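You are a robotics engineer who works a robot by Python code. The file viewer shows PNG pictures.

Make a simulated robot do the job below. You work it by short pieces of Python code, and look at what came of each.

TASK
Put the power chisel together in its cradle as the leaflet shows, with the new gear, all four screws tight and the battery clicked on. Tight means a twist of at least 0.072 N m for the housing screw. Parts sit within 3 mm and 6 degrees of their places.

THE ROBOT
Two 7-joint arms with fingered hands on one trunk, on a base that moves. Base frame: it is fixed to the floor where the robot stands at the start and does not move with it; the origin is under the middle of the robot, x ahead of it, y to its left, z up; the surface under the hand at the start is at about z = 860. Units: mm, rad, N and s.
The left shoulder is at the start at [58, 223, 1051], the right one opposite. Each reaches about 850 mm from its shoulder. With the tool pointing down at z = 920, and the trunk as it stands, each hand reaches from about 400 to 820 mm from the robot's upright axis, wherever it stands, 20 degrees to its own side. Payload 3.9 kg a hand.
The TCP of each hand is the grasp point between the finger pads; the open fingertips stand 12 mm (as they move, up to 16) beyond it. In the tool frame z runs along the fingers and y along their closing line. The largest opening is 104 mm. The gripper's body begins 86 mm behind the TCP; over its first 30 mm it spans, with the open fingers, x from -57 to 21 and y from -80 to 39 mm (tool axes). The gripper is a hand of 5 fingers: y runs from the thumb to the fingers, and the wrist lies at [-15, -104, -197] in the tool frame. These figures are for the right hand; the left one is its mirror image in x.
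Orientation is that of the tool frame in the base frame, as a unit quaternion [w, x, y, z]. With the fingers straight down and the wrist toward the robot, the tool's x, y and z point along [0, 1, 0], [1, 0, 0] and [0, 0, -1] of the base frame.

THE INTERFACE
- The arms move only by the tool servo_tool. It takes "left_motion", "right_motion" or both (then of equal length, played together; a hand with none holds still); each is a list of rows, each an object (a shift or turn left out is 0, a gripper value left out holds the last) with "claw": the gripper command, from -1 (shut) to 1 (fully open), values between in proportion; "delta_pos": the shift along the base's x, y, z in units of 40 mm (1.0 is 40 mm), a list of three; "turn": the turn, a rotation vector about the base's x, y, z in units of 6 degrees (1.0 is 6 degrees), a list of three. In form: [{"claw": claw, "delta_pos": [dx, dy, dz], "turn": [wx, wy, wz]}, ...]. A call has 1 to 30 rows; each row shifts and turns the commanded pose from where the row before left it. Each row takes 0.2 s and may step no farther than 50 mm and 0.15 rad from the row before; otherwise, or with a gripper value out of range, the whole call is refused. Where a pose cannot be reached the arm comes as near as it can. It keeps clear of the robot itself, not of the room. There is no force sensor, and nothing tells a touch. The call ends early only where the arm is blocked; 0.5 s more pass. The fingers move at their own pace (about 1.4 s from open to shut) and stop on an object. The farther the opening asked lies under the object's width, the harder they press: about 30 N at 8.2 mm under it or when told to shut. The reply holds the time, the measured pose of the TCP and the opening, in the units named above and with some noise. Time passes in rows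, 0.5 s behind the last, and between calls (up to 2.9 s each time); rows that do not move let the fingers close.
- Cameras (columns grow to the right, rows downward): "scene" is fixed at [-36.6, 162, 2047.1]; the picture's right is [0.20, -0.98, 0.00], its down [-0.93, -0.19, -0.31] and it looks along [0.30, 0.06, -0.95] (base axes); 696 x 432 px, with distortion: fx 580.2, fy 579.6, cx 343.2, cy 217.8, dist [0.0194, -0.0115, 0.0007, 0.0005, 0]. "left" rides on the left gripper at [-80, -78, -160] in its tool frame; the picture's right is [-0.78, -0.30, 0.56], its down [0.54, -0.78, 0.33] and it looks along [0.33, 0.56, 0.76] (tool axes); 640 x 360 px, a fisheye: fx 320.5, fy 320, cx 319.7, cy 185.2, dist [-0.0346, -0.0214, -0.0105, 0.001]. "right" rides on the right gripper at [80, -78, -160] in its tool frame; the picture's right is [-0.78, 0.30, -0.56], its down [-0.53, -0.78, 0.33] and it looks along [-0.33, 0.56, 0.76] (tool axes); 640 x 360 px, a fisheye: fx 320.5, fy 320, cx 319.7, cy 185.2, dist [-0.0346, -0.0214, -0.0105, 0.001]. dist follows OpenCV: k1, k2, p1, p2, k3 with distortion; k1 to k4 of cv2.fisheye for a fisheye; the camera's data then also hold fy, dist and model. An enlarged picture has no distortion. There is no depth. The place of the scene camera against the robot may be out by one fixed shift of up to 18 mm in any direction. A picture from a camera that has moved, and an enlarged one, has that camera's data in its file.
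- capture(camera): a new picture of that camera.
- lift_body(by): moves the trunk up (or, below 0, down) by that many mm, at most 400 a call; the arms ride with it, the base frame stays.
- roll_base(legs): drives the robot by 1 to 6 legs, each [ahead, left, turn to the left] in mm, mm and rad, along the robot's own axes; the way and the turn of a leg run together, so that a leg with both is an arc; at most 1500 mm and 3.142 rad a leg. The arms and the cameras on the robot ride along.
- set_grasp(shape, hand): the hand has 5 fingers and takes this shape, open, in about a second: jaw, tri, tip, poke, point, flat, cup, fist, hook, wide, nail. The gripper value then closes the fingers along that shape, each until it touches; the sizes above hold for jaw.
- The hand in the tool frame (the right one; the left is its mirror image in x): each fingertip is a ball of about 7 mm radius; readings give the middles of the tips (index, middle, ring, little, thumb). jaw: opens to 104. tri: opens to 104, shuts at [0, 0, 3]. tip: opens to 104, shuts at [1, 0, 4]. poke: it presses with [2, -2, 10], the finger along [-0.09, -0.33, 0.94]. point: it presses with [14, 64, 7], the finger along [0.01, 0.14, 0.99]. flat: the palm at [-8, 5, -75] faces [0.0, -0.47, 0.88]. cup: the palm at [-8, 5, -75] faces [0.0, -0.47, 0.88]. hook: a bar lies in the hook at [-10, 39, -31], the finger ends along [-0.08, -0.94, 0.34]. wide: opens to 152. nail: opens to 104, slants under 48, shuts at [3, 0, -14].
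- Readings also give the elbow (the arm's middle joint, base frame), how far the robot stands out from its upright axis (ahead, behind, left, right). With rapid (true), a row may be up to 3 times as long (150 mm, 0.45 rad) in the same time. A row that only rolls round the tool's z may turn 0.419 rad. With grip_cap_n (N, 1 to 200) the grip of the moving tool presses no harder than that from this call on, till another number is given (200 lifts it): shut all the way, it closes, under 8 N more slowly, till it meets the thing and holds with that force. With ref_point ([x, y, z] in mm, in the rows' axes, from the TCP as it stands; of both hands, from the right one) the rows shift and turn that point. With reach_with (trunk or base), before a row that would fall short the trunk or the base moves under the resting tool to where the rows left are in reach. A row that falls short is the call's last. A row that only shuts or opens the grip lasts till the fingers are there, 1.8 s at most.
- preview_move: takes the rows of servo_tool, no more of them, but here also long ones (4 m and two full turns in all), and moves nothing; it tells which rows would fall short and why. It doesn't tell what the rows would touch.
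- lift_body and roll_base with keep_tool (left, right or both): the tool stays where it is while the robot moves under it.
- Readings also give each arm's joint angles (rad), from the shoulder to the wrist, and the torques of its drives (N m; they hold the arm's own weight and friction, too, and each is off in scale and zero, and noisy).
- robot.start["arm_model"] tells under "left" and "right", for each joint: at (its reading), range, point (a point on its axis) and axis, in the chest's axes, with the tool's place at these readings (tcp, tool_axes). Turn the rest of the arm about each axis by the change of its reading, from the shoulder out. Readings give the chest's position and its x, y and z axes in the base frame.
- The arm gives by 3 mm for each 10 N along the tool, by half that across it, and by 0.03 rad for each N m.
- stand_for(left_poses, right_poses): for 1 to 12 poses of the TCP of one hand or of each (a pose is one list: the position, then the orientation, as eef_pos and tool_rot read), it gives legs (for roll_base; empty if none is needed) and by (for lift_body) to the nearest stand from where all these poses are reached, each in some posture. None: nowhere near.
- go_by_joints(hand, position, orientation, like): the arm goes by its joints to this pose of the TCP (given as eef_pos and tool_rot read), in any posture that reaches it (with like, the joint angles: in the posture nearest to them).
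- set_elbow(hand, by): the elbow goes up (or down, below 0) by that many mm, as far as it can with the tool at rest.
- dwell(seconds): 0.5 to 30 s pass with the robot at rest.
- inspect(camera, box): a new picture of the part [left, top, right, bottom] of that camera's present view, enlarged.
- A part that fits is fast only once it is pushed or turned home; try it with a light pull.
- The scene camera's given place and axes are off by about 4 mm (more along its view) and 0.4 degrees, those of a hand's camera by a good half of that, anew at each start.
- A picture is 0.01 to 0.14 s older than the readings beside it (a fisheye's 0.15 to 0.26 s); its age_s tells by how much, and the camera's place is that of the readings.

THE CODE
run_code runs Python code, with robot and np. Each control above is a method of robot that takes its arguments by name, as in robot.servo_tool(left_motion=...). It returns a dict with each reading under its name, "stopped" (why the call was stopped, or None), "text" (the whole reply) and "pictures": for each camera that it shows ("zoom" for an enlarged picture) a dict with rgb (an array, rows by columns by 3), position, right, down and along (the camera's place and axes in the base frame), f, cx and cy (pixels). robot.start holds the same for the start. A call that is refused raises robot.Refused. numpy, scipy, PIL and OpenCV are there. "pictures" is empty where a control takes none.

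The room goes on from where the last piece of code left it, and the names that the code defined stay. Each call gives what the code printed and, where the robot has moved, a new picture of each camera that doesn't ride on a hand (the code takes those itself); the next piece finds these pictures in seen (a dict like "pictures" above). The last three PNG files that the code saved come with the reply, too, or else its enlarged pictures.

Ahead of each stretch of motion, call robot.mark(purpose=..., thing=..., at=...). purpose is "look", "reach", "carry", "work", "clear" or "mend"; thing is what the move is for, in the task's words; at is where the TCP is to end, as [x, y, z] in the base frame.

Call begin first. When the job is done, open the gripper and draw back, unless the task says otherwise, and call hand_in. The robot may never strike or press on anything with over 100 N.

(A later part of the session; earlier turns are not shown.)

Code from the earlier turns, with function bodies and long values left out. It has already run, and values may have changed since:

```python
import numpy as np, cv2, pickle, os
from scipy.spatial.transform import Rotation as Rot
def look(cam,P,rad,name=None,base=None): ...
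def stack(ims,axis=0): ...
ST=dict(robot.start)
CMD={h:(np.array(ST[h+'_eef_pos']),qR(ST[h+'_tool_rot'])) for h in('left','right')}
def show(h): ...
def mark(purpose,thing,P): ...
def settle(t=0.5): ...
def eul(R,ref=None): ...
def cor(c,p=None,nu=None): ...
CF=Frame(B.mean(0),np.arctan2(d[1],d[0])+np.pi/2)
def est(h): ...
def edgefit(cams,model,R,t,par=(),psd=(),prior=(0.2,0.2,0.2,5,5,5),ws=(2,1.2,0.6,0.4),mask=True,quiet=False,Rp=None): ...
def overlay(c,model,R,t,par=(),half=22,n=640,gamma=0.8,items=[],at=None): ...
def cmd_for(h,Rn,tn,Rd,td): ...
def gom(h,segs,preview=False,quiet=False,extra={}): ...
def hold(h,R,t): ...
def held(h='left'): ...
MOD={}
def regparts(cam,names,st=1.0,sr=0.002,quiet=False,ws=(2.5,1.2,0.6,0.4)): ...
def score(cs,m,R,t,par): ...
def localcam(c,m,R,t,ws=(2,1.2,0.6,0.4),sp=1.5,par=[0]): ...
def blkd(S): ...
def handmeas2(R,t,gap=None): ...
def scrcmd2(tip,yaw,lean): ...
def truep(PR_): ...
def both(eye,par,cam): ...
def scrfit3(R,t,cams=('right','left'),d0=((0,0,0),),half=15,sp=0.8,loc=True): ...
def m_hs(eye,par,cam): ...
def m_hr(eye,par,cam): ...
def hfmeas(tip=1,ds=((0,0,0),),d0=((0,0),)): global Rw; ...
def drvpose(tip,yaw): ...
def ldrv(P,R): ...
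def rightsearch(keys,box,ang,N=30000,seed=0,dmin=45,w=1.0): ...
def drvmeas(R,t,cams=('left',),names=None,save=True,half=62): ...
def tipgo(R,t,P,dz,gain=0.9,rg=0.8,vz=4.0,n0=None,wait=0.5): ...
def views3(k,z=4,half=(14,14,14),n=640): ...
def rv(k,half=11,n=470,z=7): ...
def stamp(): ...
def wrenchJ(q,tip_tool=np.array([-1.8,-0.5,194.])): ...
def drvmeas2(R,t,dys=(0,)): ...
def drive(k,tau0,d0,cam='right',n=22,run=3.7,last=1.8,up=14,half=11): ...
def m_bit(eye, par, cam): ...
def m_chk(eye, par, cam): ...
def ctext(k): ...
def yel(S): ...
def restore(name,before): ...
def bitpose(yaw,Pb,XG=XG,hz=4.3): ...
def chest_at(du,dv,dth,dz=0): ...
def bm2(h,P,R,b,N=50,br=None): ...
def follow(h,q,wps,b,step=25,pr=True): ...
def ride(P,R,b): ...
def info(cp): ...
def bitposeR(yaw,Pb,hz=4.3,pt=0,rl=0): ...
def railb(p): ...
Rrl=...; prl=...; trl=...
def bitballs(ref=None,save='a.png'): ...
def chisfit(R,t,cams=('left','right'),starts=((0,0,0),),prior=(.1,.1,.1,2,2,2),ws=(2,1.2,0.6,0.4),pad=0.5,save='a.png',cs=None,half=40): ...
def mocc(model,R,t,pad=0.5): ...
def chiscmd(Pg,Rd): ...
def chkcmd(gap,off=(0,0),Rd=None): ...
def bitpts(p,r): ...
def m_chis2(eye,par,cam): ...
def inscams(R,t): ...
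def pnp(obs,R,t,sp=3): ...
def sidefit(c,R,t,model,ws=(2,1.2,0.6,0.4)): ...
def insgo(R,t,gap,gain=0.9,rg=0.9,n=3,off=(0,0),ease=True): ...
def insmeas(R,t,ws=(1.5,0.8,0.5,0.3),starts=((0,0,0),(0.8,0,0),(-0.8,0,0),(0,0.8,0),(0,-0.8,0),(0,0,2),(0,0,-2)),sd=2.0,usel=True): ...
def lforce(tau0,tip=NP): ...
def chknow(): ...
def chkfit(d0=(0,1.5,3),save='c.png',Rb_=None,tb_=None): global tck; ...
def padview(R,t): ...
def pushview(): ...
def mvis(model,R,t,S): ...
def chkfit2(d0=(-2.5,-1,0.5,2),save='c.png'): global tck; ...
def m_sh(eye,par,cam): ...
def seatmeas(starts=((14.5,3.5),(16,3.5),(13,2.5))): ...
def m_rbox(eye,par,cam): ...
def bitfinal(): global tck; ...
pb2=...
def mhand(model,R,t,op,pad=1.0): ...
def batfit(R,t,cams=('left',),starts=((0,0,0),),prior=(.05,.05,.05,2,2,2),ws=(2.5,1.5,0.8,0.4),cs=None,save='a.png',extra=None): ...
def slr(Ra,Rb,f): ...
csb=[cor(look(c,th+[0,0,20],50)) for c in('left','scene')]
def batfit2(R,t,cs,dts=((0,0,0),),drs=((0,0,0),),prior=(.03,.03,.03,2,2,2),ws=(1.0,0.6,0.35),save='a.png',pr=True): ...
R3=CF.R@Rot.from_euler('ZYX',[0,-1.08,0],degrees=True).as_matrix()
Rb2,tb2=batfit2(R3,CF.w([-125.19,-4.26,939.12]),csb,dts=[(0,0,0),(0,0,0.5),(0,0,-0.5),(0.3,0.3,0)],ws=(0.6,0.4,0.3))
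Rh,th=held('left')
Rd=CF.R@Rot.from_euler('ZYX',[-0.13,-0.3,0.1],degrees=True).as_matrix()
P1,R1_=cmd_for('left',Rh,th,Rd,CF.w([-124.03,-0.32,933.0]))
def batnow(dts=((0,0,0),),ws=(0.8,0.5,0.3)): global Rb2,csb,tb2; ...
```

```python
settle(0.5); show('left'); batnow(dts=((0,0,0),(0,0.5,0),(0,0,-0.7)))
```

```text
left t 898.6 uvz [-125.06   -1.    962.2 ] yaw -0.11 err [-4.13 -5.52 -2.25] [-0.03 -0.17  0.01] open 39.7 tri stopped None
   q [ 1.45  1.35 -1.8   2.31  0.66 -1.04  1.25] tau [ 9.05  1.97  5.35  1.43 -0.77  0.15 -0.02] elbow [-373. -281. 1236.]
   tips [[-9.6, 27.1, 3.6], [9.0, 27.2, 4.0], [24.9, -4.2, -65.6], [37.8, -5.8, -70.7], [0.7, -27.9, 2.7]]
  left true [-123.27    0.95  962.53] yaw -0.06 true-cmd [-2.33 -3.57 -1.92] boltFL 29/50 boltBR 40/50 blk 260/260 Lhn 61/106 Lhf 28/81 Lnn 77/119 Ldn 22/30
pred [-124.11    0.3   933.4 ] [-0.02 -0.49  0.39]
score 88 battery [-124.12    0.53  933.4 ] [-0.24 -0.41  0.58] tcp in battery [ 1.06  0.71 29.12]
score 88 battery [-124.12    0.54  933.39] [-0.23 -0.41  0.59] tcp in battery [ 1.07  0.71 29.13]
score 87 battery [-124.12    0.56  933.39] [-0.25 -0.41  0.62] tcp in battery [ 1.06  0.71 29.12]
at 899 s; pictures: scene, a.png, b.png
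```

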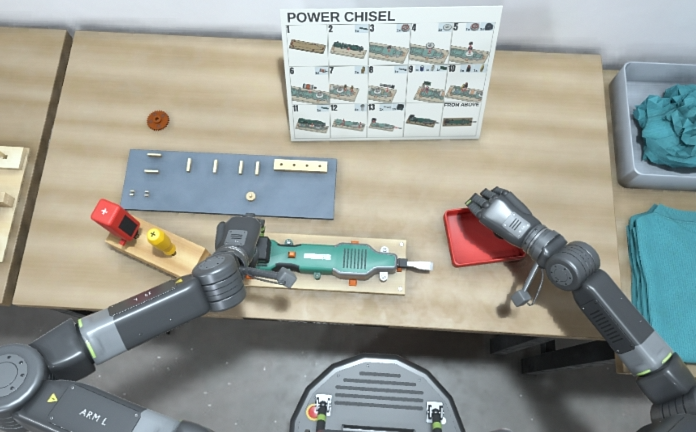

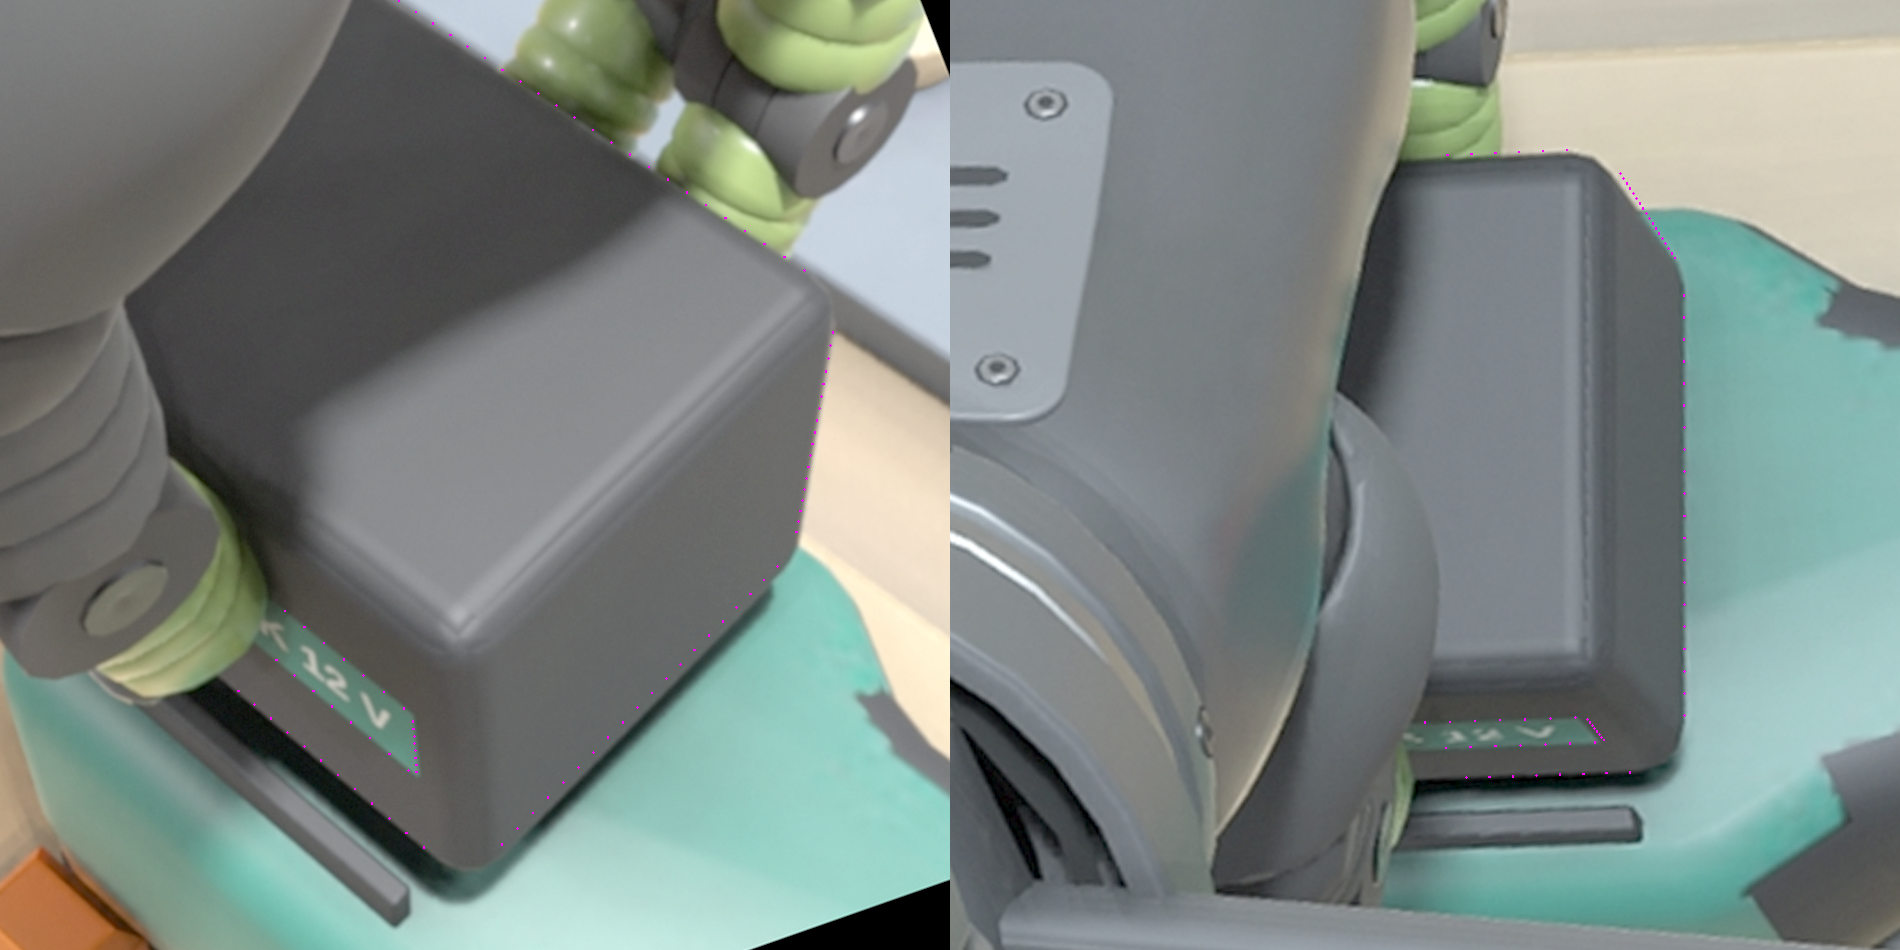

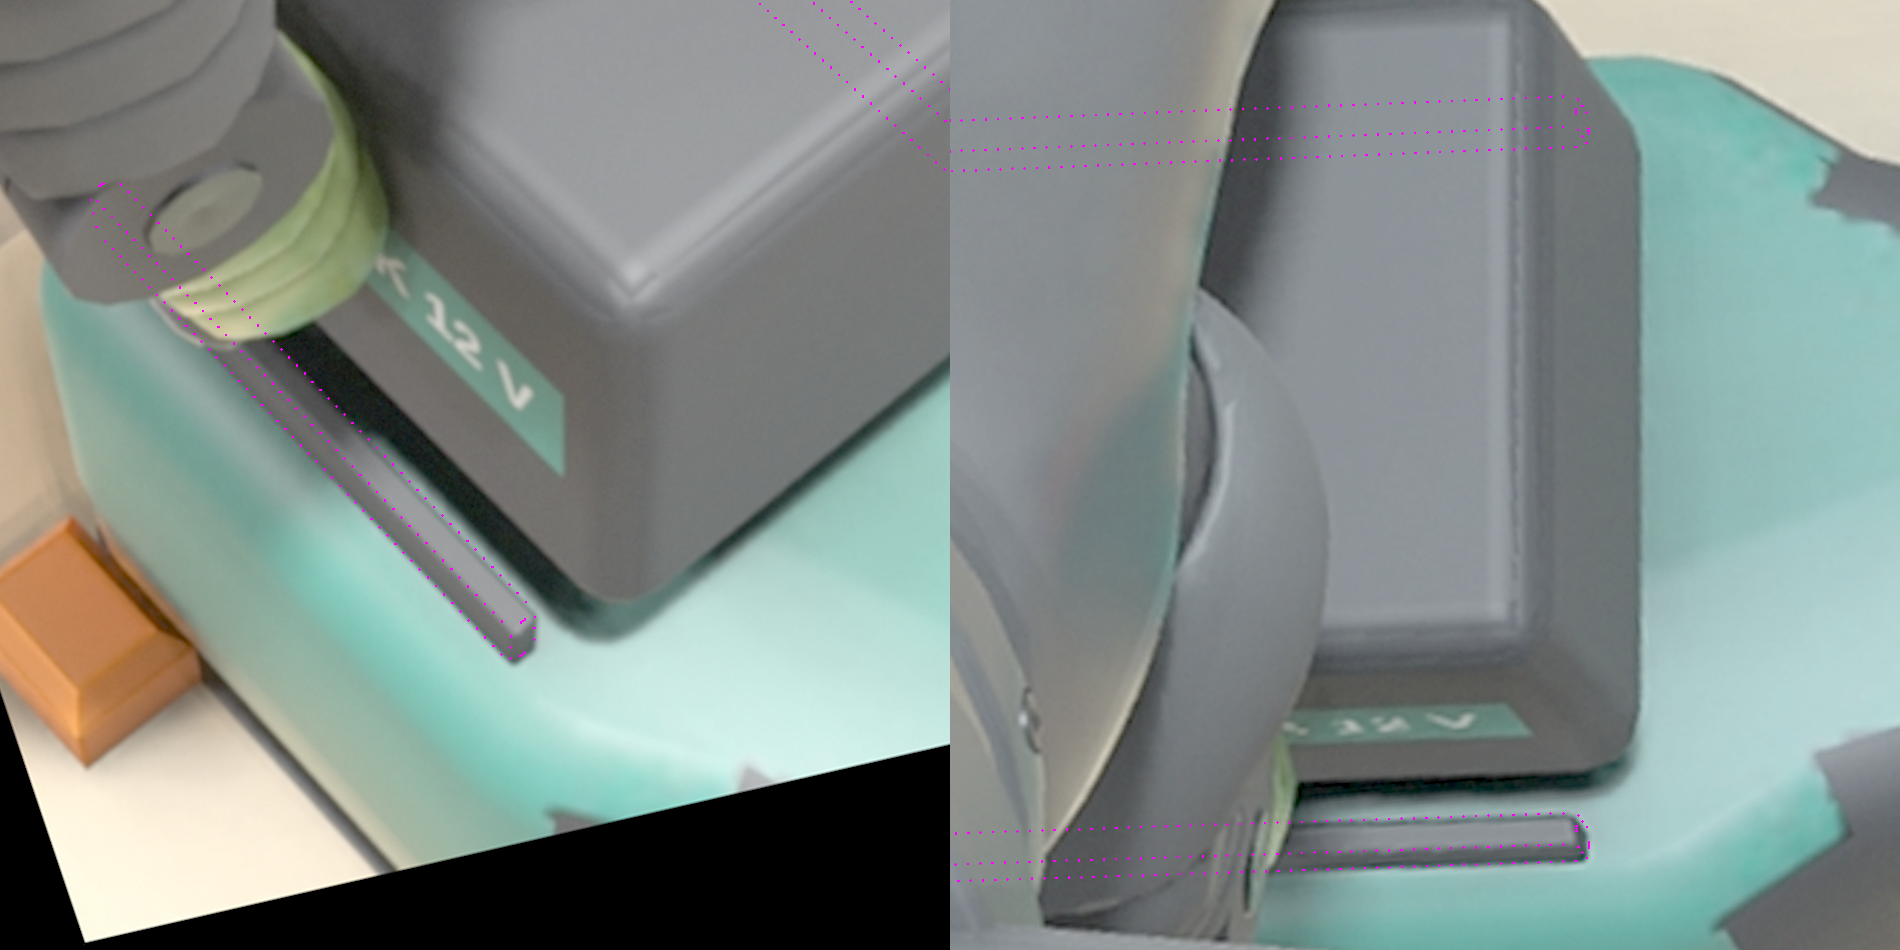

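```python
hold('left',Rb2,tb2)
tau0=np.array(ST['left_joint torques']); TAU0=[tau0]
pc,Rc=CMD['left']
r=gom('left',[([(pc+CF.R@[0,-0.8,-1.0],Rc)],dict(n=1)),([(pc+CF.R@[0,-0.8,-6.0],Rc)],dict(n=3,ease=False))],quiet=True)
settle(0.5); show('left'); print('F',lforce(tau0,(0,0,0)))
batnow(dts=((0,0,0),(0,0.5,0),(0,0,-0.7)))
```

```text
left t 900.2 uvz [-123.41   -0.02  958.  ] yaw -0.11 err [-2.47 -3.74 -0.45] [-0.03 -0.17  0.01] open 39.7 tri stopped None
   q [ 1.44  1.34 -1.8   2.31  0.64 -1.04  1.26] tau [ 9.32  1.98  5.61  1.35 -0.88  0.23  0.01] elbow [-372. -280. 1233.]
   tips [[-9.6, 27.1, 3.6], [9.0, 27.2, 4.0], [24.9, -4.2, -65.6], [37.8, -5.8, -70.7], [0.7, -27.9, 2.7]]
F [-0.18 -0.65 -0.24]
  left true [-122.23    0.5   957.77] yaw -0.03 true-cmd [-1.3  -3.22 -0.68] boltFL 29/50 boltBR 48/50 blk 260/260 Lhn 52/103 Lhf 26/81 Lnn 59/110 Ldn 22/30
pred [-123.1     0.09  928.64] [-0.21 -0.38  0.58]
score 88 battery [-123.25   -0.05  928.13] [-0.29 -1.33  0.28] tcp in battery [ 1.7   0.71 29.61]
score 87 battery [-123.25   -0.05  928.12] [-0.29 -1.33  0.29] tcp in battery [ 1.7   0.71 29.61]
score 87 battery [-123.24   -0.06  928.13] [-0.3  -1.35  0.28] tcp in battery [ 1.7   0.71 29.6 ]
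at 900 s; pictures: scene, a.png, b.png
```

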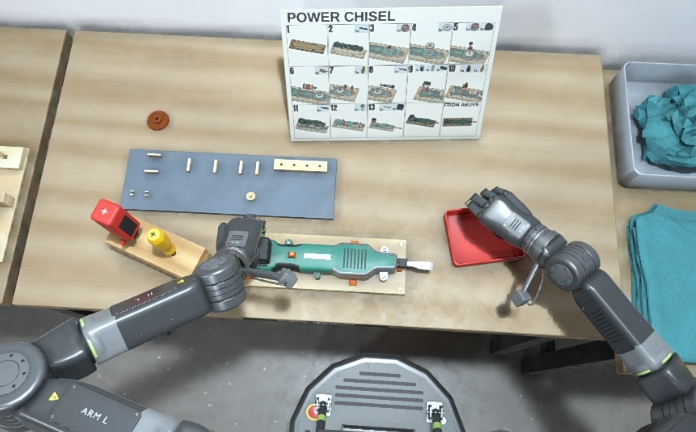

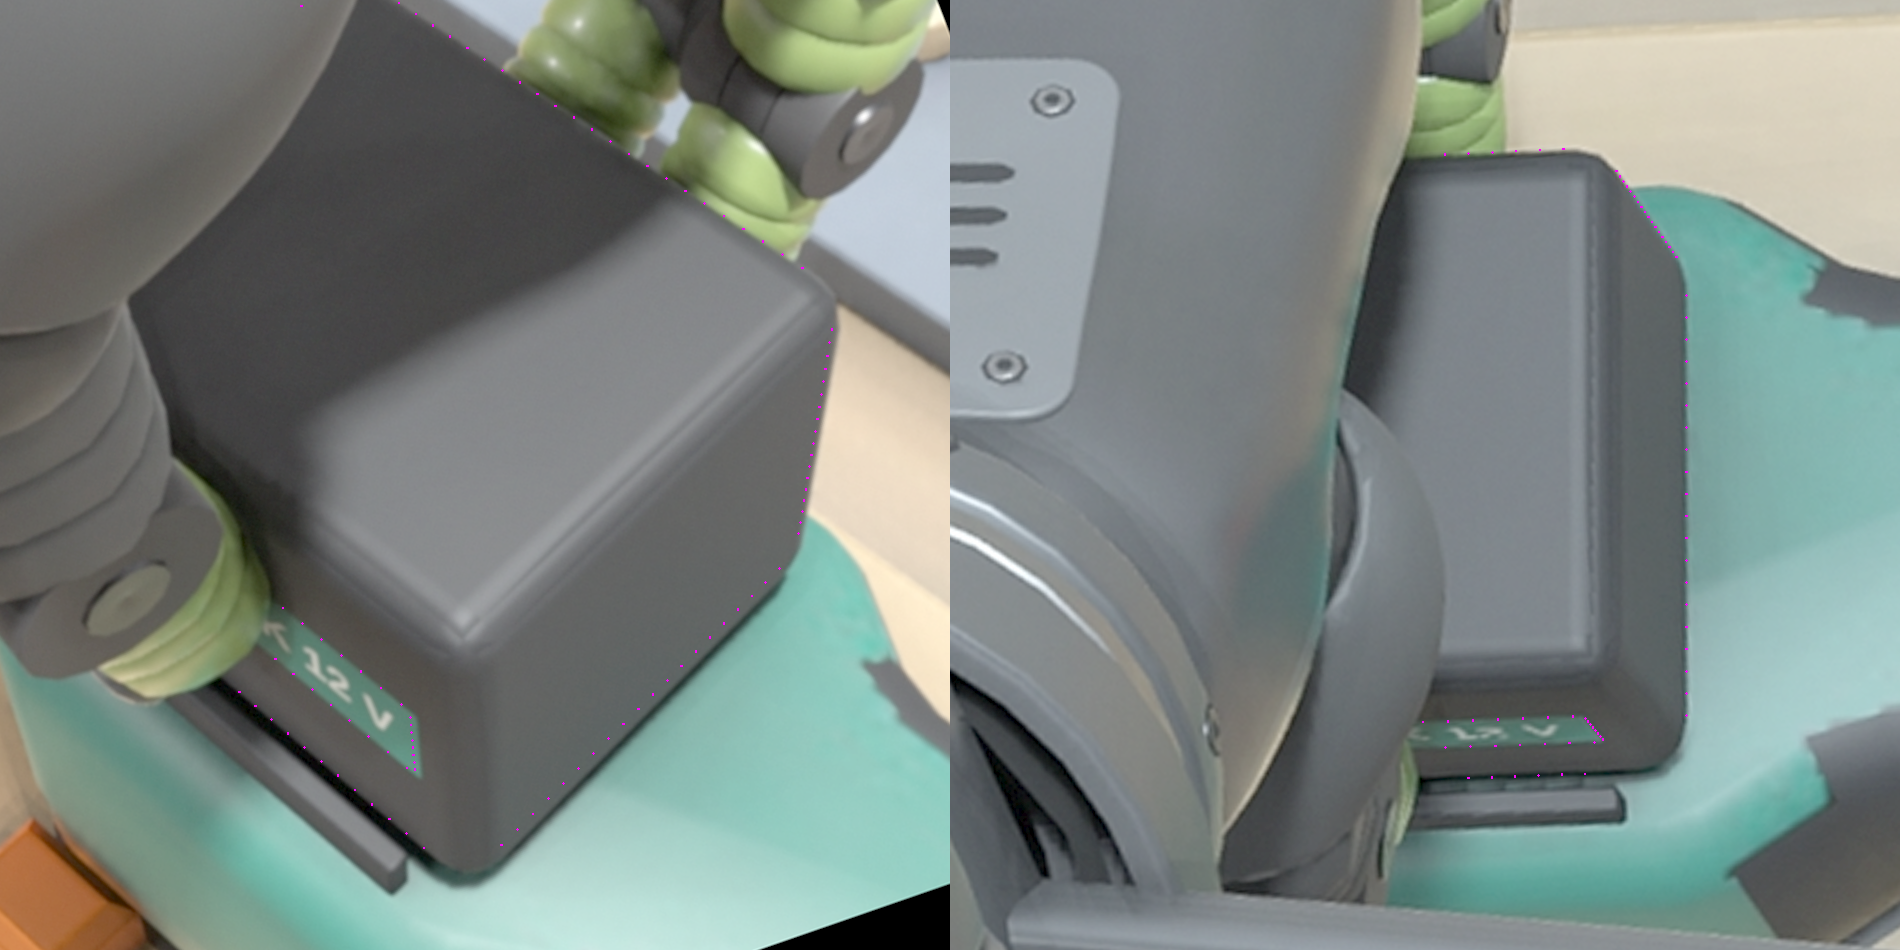

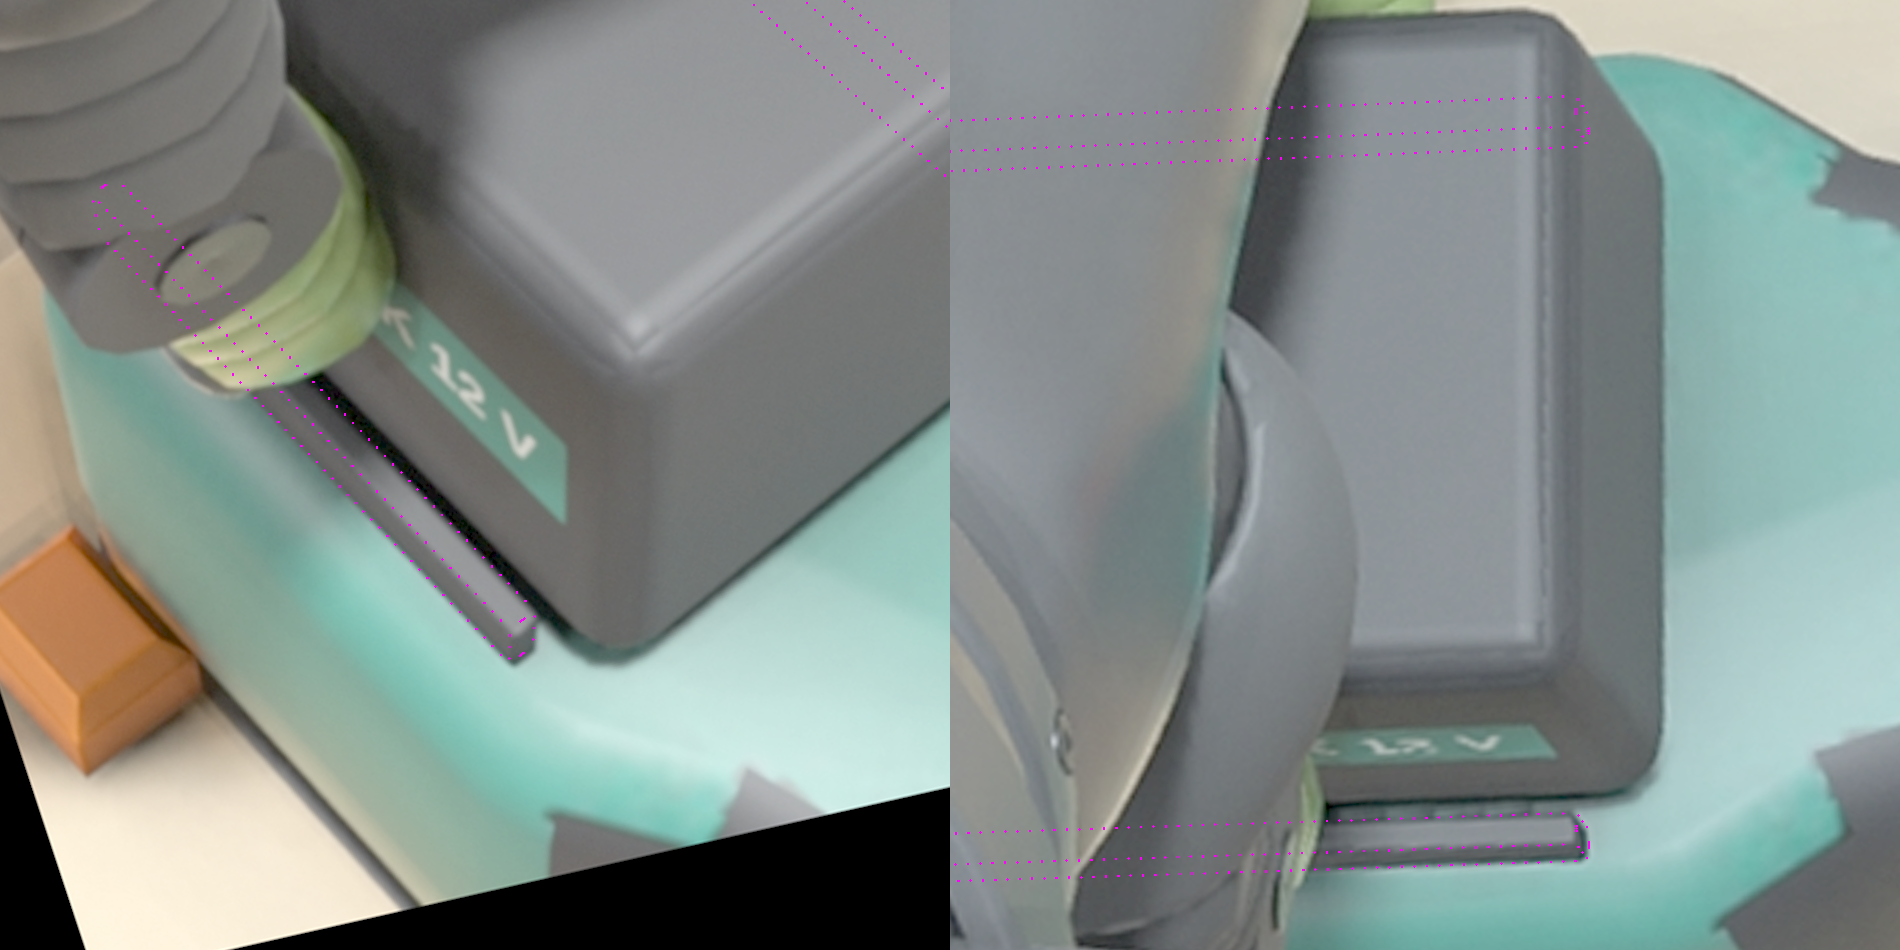

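```python
tau0=np.array(ST['left_joint torques']); TAU0.append(tau0); tau0=np.mean(TAU0,0)
mark('work','battery',trl+[0,0,28])
pc,Rc=CMD['left']; Pb0=pc.copy()
r=gom('left',[([(pc+CF.R@[-0.8,-0.2,-2.2],Rc)],dict(n=1)),([(pc+CF.R@[-0.8,-0.2,-7.0],Rc)],dict(n=3,ease=False))],quiet=True)
print('F',lforce(tau0,(0,0,0)))
settle(0.5); show('left'); print('F',lforce(tau0,(0,0,0)))
batnow(dts=((0,0,0),(0,0,0.7),(0,0,-0.7)))
```

```text
F [ 1.75 -0.07  8.06]
left t 901.9 uvz [-122.91   -0.09  955.  ] yaw -0.11 err [-1.18 -3.61  3.55] [ 0.22 -0.1   0.01] open 40.0 tri stopped None
   q [ 1.43  1.34 -1.81  2.3   0.63 -1.03  1.27] tau [ 6.05  1.87  2.56  0.   -0.32 -0.49 -0.24] elbow [-375. -278. 1234.]
   tips [[-9.6, 27.1, 3.6], [8.8, 27.3, 2.8], [24.9, -4.2, -65.6], [37.8, -5.8, -70.7], [0.7, -27.9, 2.7]]
F [ 1.65 -0.63  8.9 ]
  left true [-122.41    0.59  955.27] yaw -0.03 true-cmd [-0.67 -2.93  3.82] boltFL 29/50 boltBR 50/50 blk 260/260 Lhn 55/104 Lhf 20/73 Lnn 58/110 Ldn 11/29
pred [-123.26    0.26  926.14] [-0.21 -0.42  0.75]
score 83 battery [-123.35   -0.52  926.89] [-0.27 -0.63 -0.49] tcp in battery [ 1.24  0.86 28.38]
score 83 battery [-123.34   -0.55  926.93] [-0.25 -0.63 -0.51] tcp in battery [ 1.23  0.88 28.34]
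score 82 battery [-123.35   -0.51  926.87] [-0.26 -0.63 -0.49] tcp in battery [ 1.25  0.85 28.39]
at 902 s; pictures: scene, a.png, b.png
```

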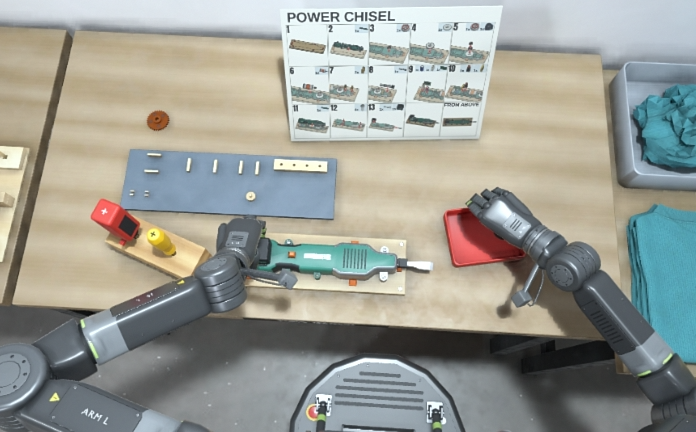

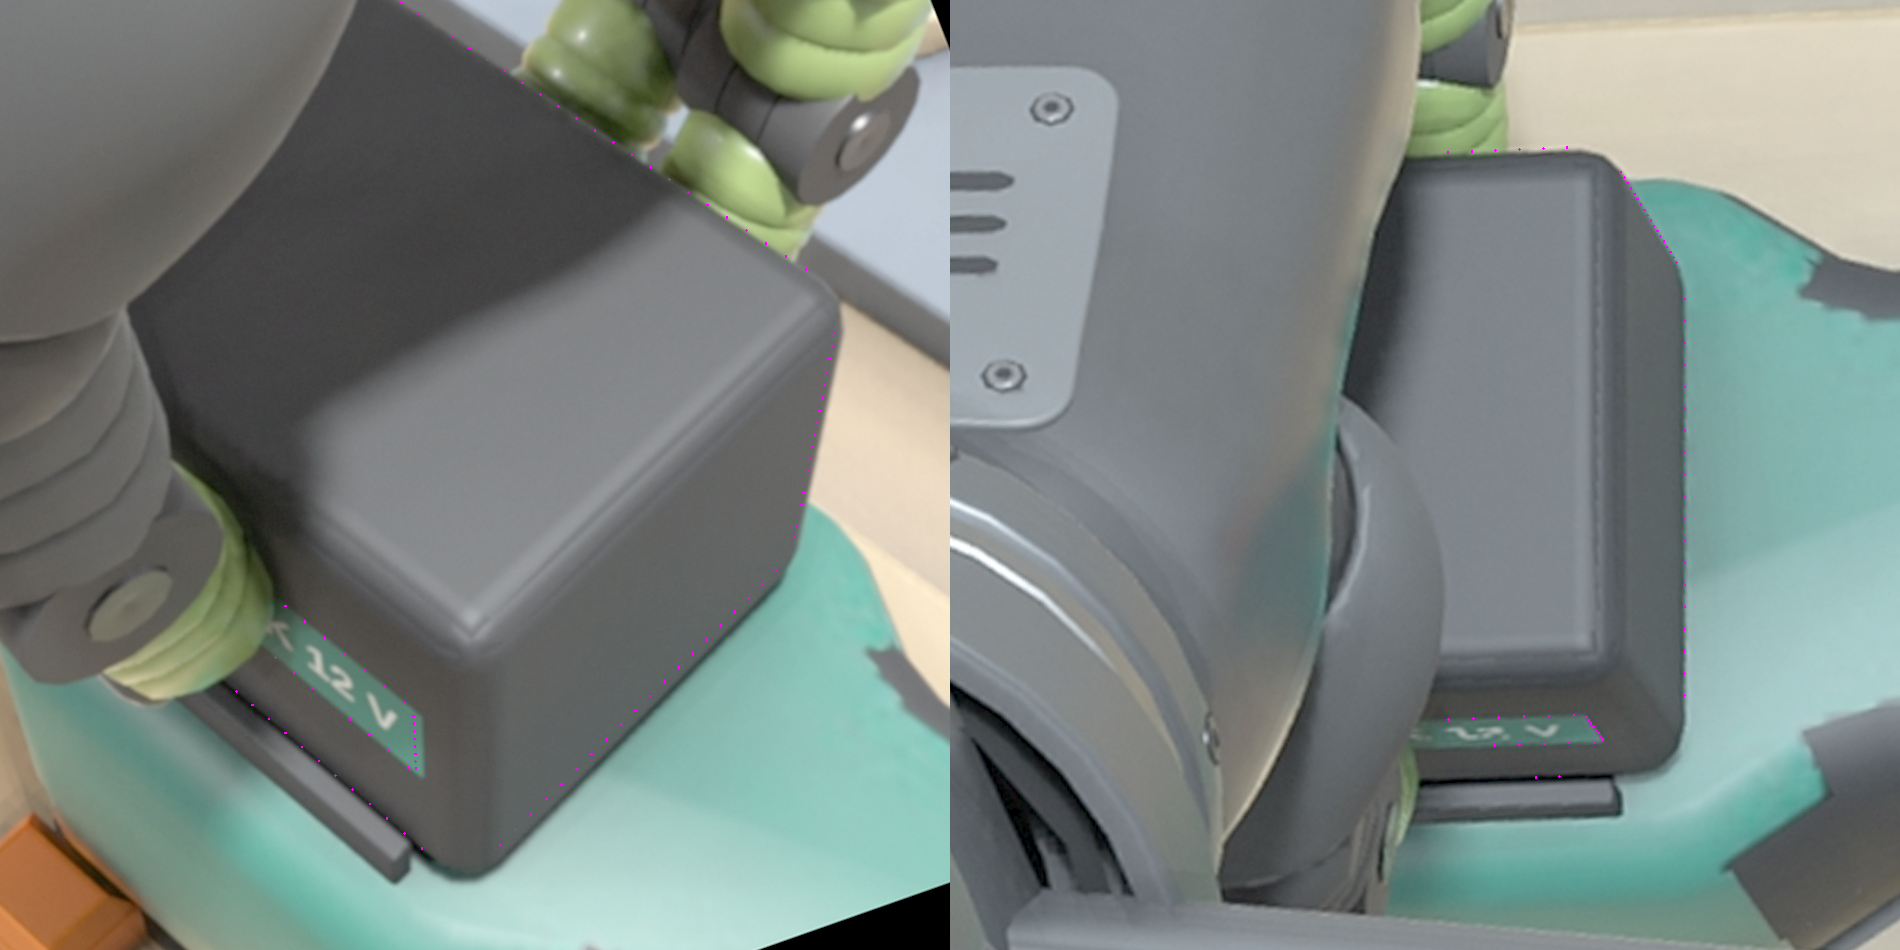

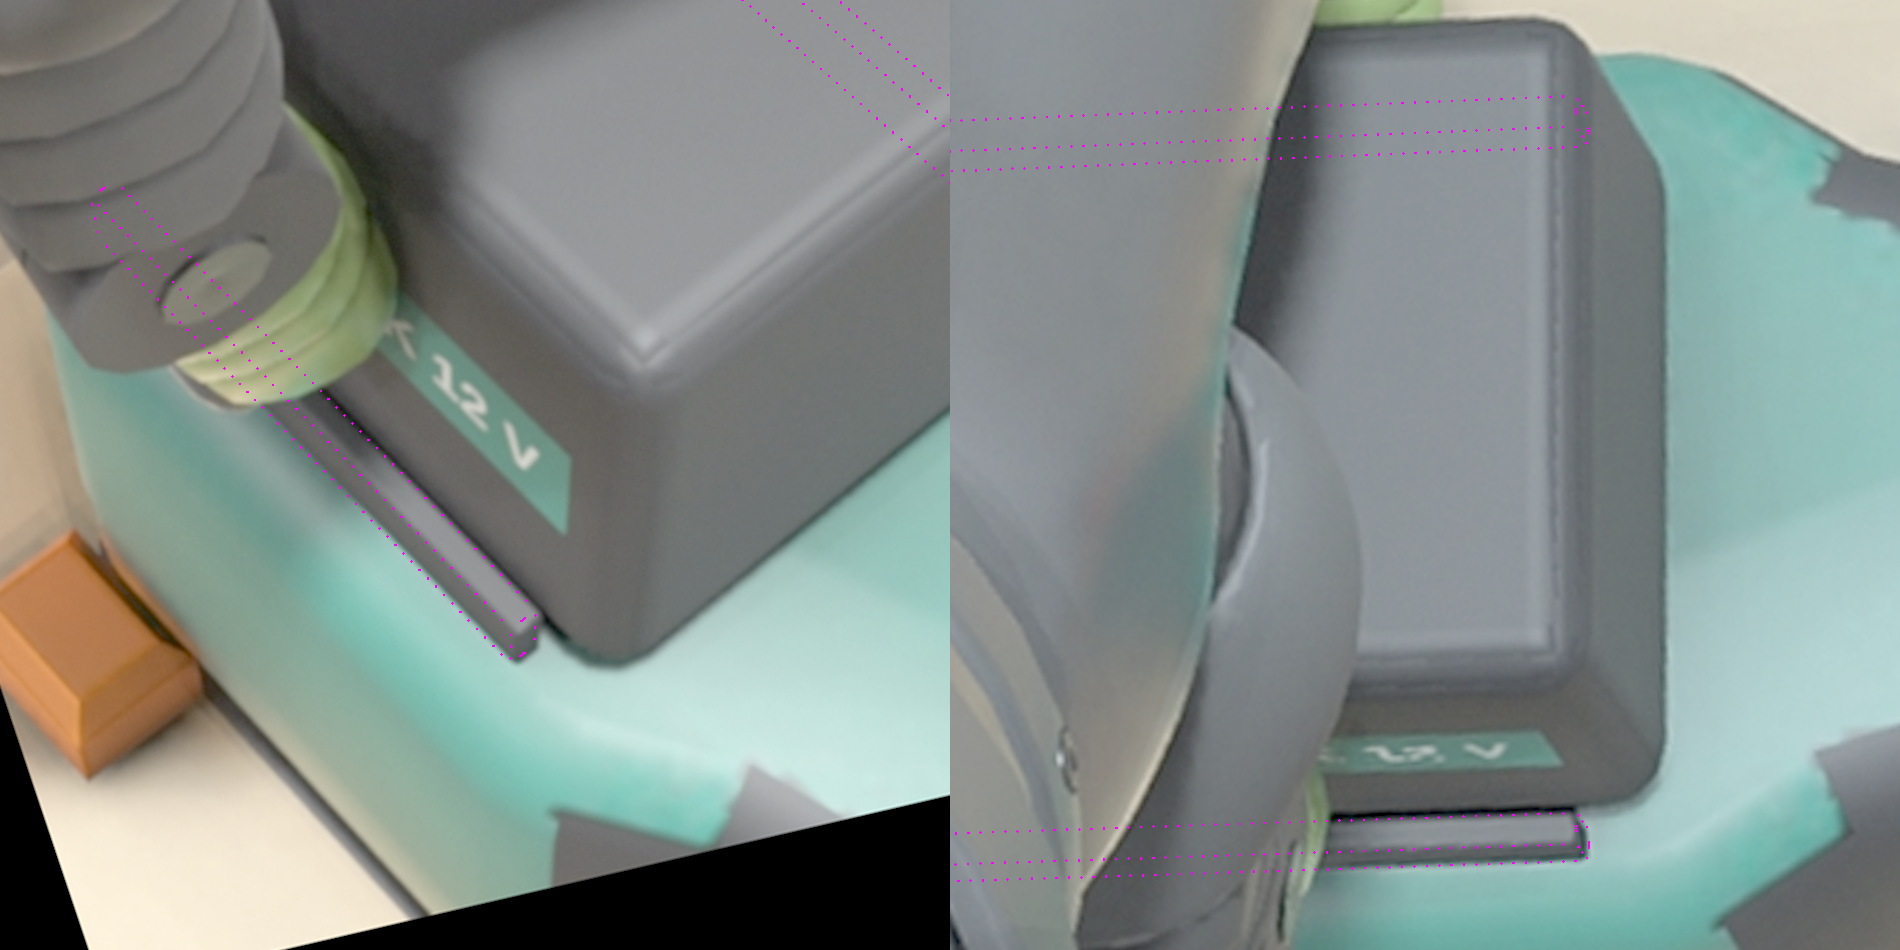

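```python
BATV={}
def batshot(k):
    c=cor(look('left',trl+CF.R@[22,-23,10],26)); c2,d=localcam(c,mvis(MOD['rail'],Rrl,trl,np.array([[*(trl+CF.R@[x,y,z]),14] for x in(-24,-12,0,12,22) for y in(-5,10,24) for z in(8,24)]+[[*(trl+CF.R@[0,-32,z]),12] for z in (24,34,44)])),Rrl,trl,ws=(0.8,0.5,0.3),par=prl)
    s=cor(look('scene',trl+CF.R@[22,0,15],34)); BATV[k]=(c2,s); print('local shift',CF.R.T@d)
    return c2,s
batshot('9N')
pc,Rc=CMD['left']
r=gom('left',[([(pc+CF.R@[0,0,-4.5],Rc)],dict(n=3,ease=False))],quiet=True)
print('F',lforce(tau0,(0,0,0)))
settle(0.5); show('left'); print('F',lforce(tau0,(0,0,0)))
batnow(dts=((0,0,0),(0,0,0.7),(0,0,1.5)))
batshot('20N');
```

```text
local shift [ 0.37  0.17 -0.09]
F [ 0.06 -1.27 14.39]
left t 903.5 uvz [-122.74    0.39  953.6 ] yaw -0.03 err [-1.01 -3.13  6.65] [ 0.3  -0.19  0.09] open 40.3 tri stopped None
   q [ 1.42  1.34 -1.8   2.3   0.62 -1.03  1.27] tau [ 4.19  1.54  0.54 -0.08  0.1  -0.27 -0.17] elbow [-371. -278. 1231.]
   tips [[-9.6, 27.1, 3.6], [8.4, 26.8, 3.2], [24.9, -4.2, -65.6], [37.8, -5.8, -70.7], [-0.4, -28.6, 2.9]]
F [-0.22 -2.14 15.35]
  left true [-122.34    0.99  954.52] yaw -0.00 true-cmd [-0.61 -2.53  7.56] boltFL 32/50 boltBR 50/50 blk 260/260 Lhn 56/105 Lhf 13/70 Lnn 58/112 Ldn 9/30
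pred [-123.2     0.74  925.38] [-0.19 -0.42  0.9 ]
score 85 battery [-123.31   -0.58  927.1 ] [-0.24 -0.63 -0.53] tcp in battery [ 1.26  1.33 27.42]
score 84 battery [-123.32   -0.55  927.07] [-0.25 -0.65 -0.49] tcp in battery [ 1.28  1.31 27.44]
score 83 battery [-123.32   -0.55  927.05] [-0.26 -0.65 -0.5 ] tcp in battery [ 1.28  1.3  27.46]
local shift [ 0.38  0.22 -0.07]
at 903 s; pictures: scene, a.png, b.png
```

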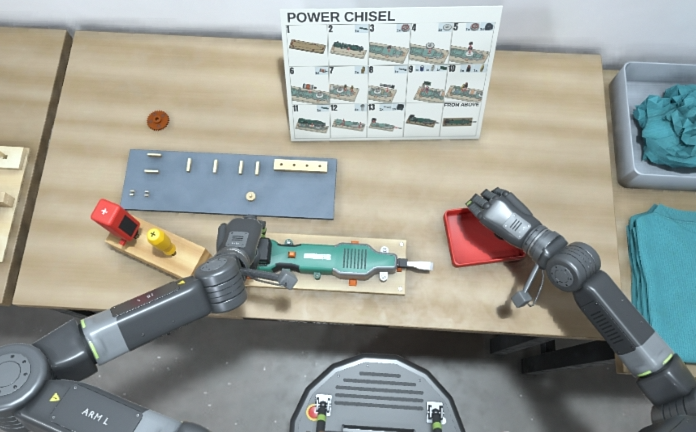

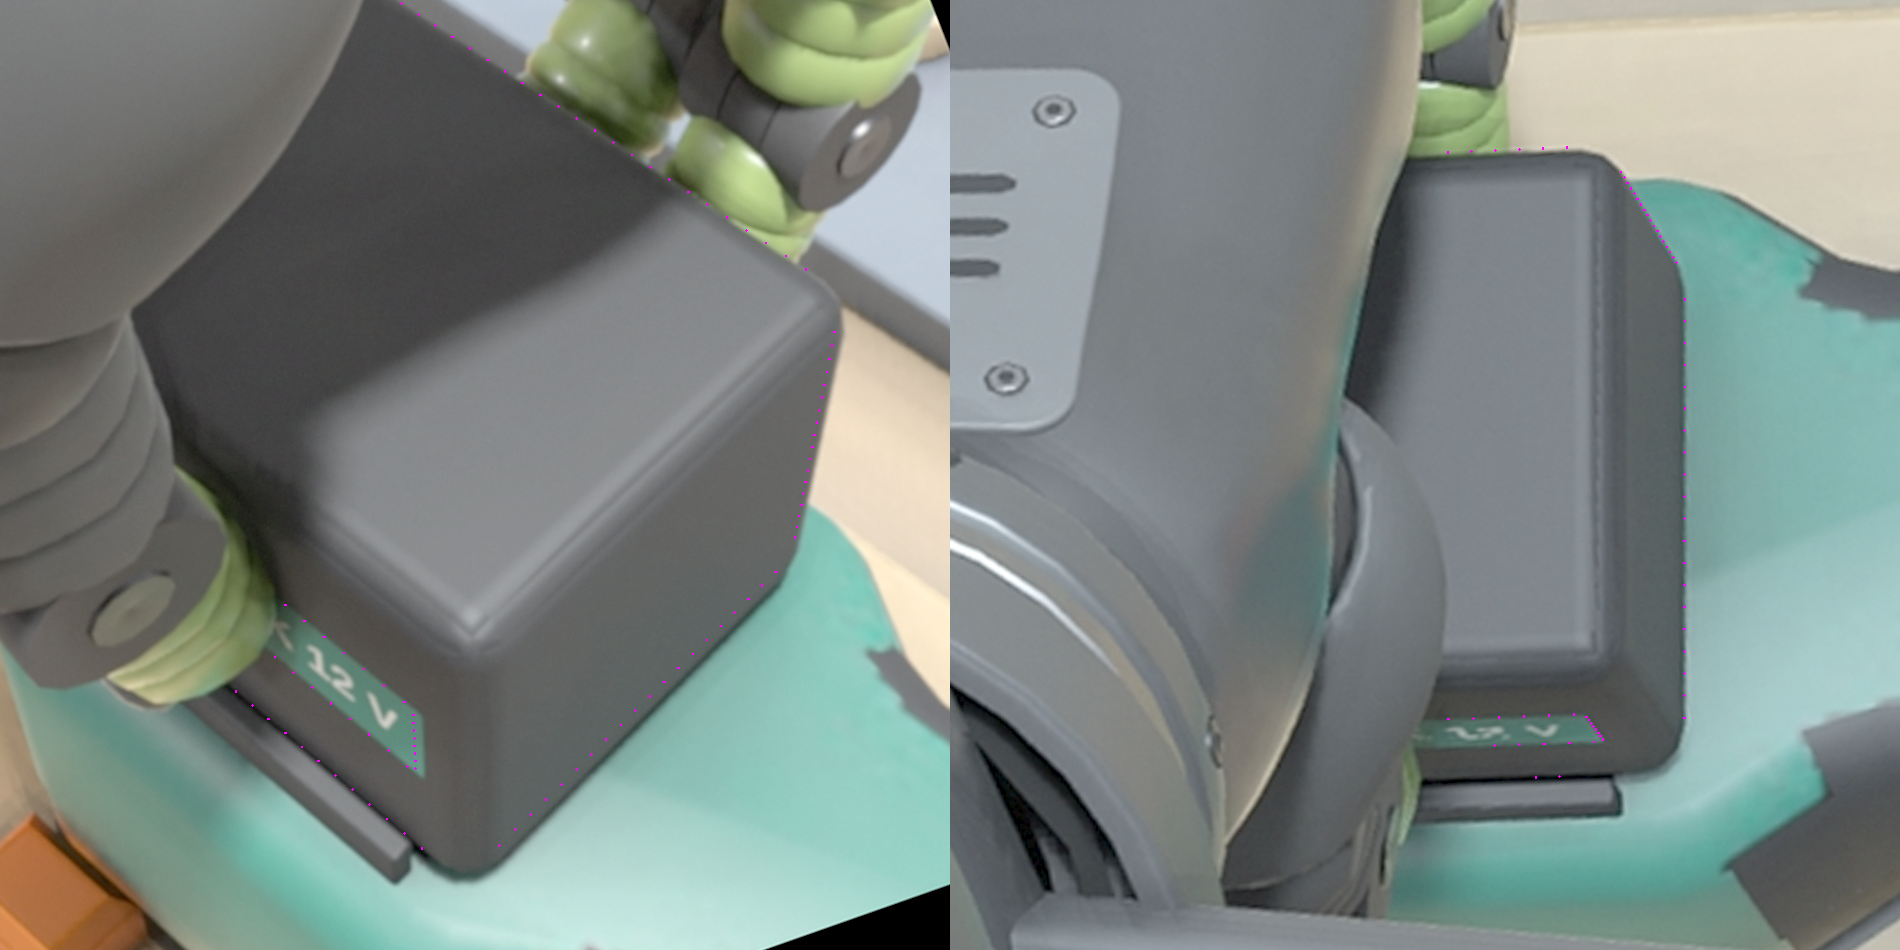

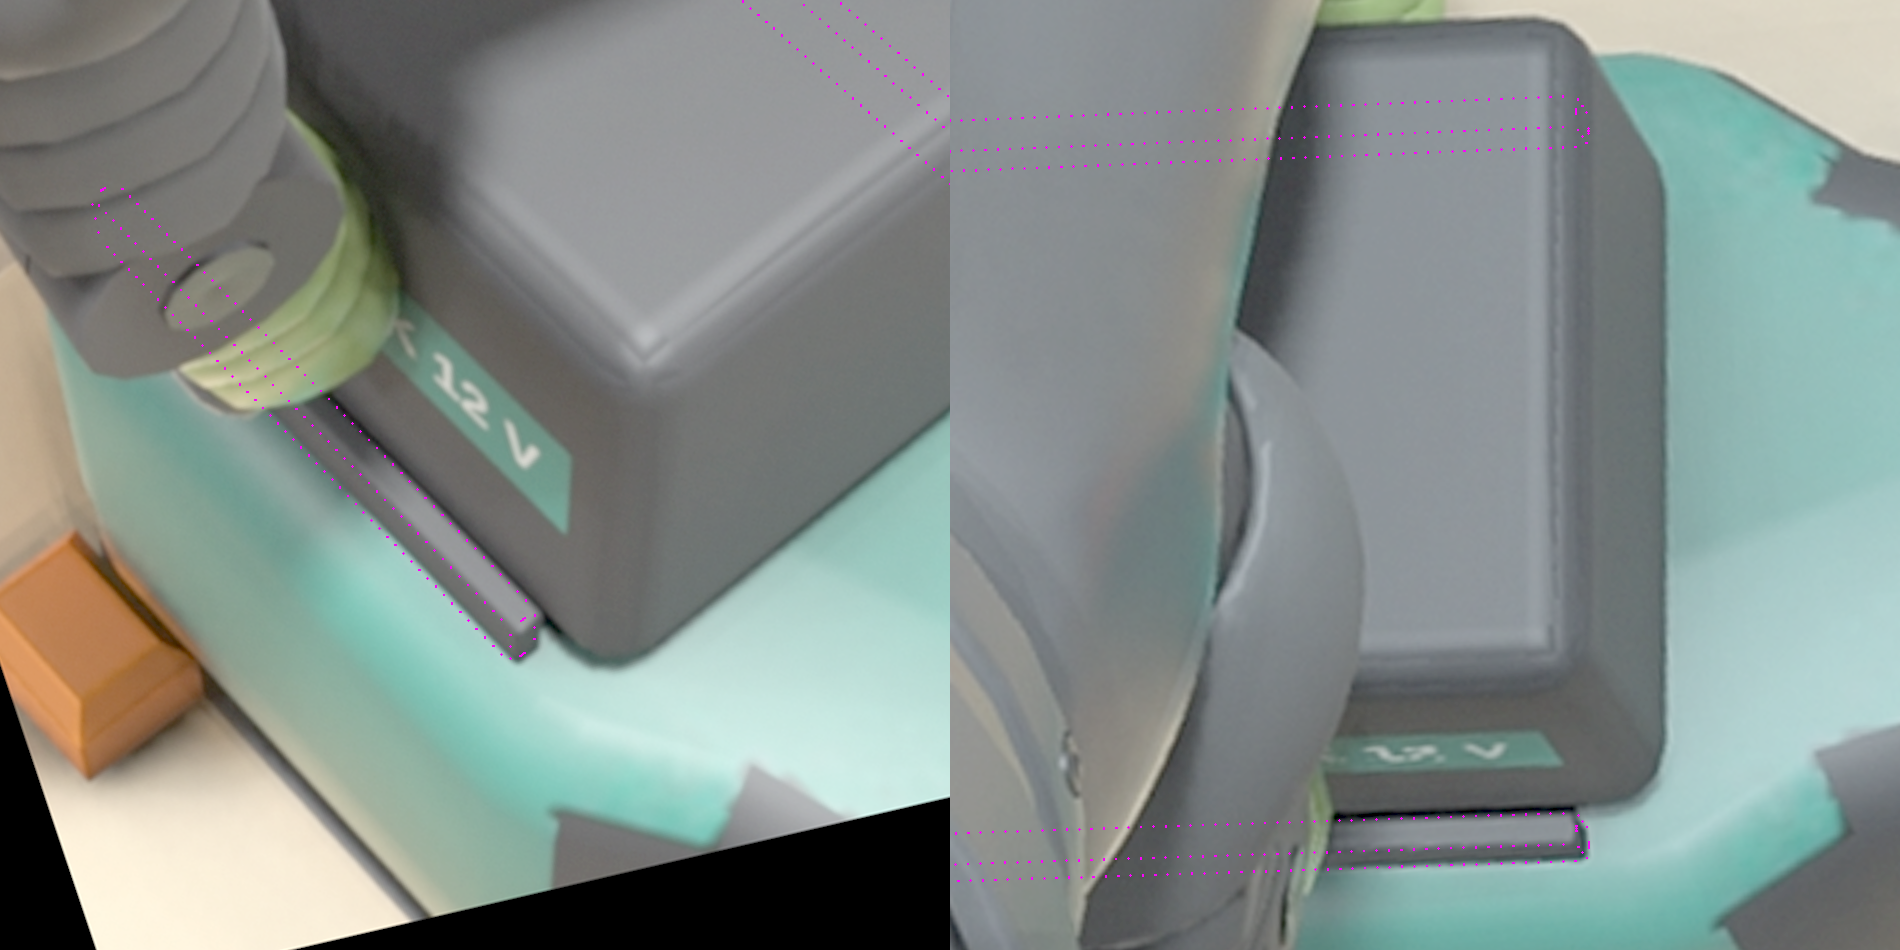

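```python
c2,s=BATV['20N']
cL=cor(look('left',tb2+[0,0,20],50)); cL['position']=cL['position']-CF.R@np.array([0.38,0.22,-0.07])
cS=csb[1]
Srl=np.array([[*(trl+CF.R@[x,y,z]),14] for x in(-24,-12,0,12,22) for y in(-5,10,24) for z in(8,24)]+[[*(trl+CF.R@[x,-28,40]),20] for x in (-30,-15)])
cS2,dS=localcam(cS,mvis(MOD['rail'],Rrl,trl,Srl),Rrl,trl,ws=(0.6,0.4,0.3),par=prl); print('scene shift',CF.R.T@dS)
for z in (925.3,926.1,927):
    R_,t_=batfit2(Rrl,CF.w([-123.3,-0.3,z]),[cL,cS2],prior=(.004,.004,.01,2,2,2),ws=(0.7,0.5,0.3),save='a.png' if z<926 else 'b.png')
stack([overlay(c,mhand(m_rbox,Rrl,CF.w([-123.3,-0.3,925.3]),40),Rrl,CF.w([-123.3,-0.3,925.3]),pb2,half=36,n=950,at=trl+CF.R@[12,0,18],gamma=0.55) for c in (cL,cS2)],1).save('c.png')
```

```text
scene shift [-0.1   0.04  0.03]
score 119 battery [-123.36   -0.31  926.77] [-0.06 -0.21  0.15] tcp in battery [ 1.11  1.37 27.73]
score 119 battery [-123.35   -0.32  926.79] [-0.06 -0.21  0.15] tcp in battery [ 1.11  1.38 27.72]
score 118 battery [-123.35   -0.32  926.8 ] [-0.05 -0.21  0.15] tcp in battery [ 1.11  1.38 27.71]
at 903 s; pictures: a.png, b.png, c.png
```

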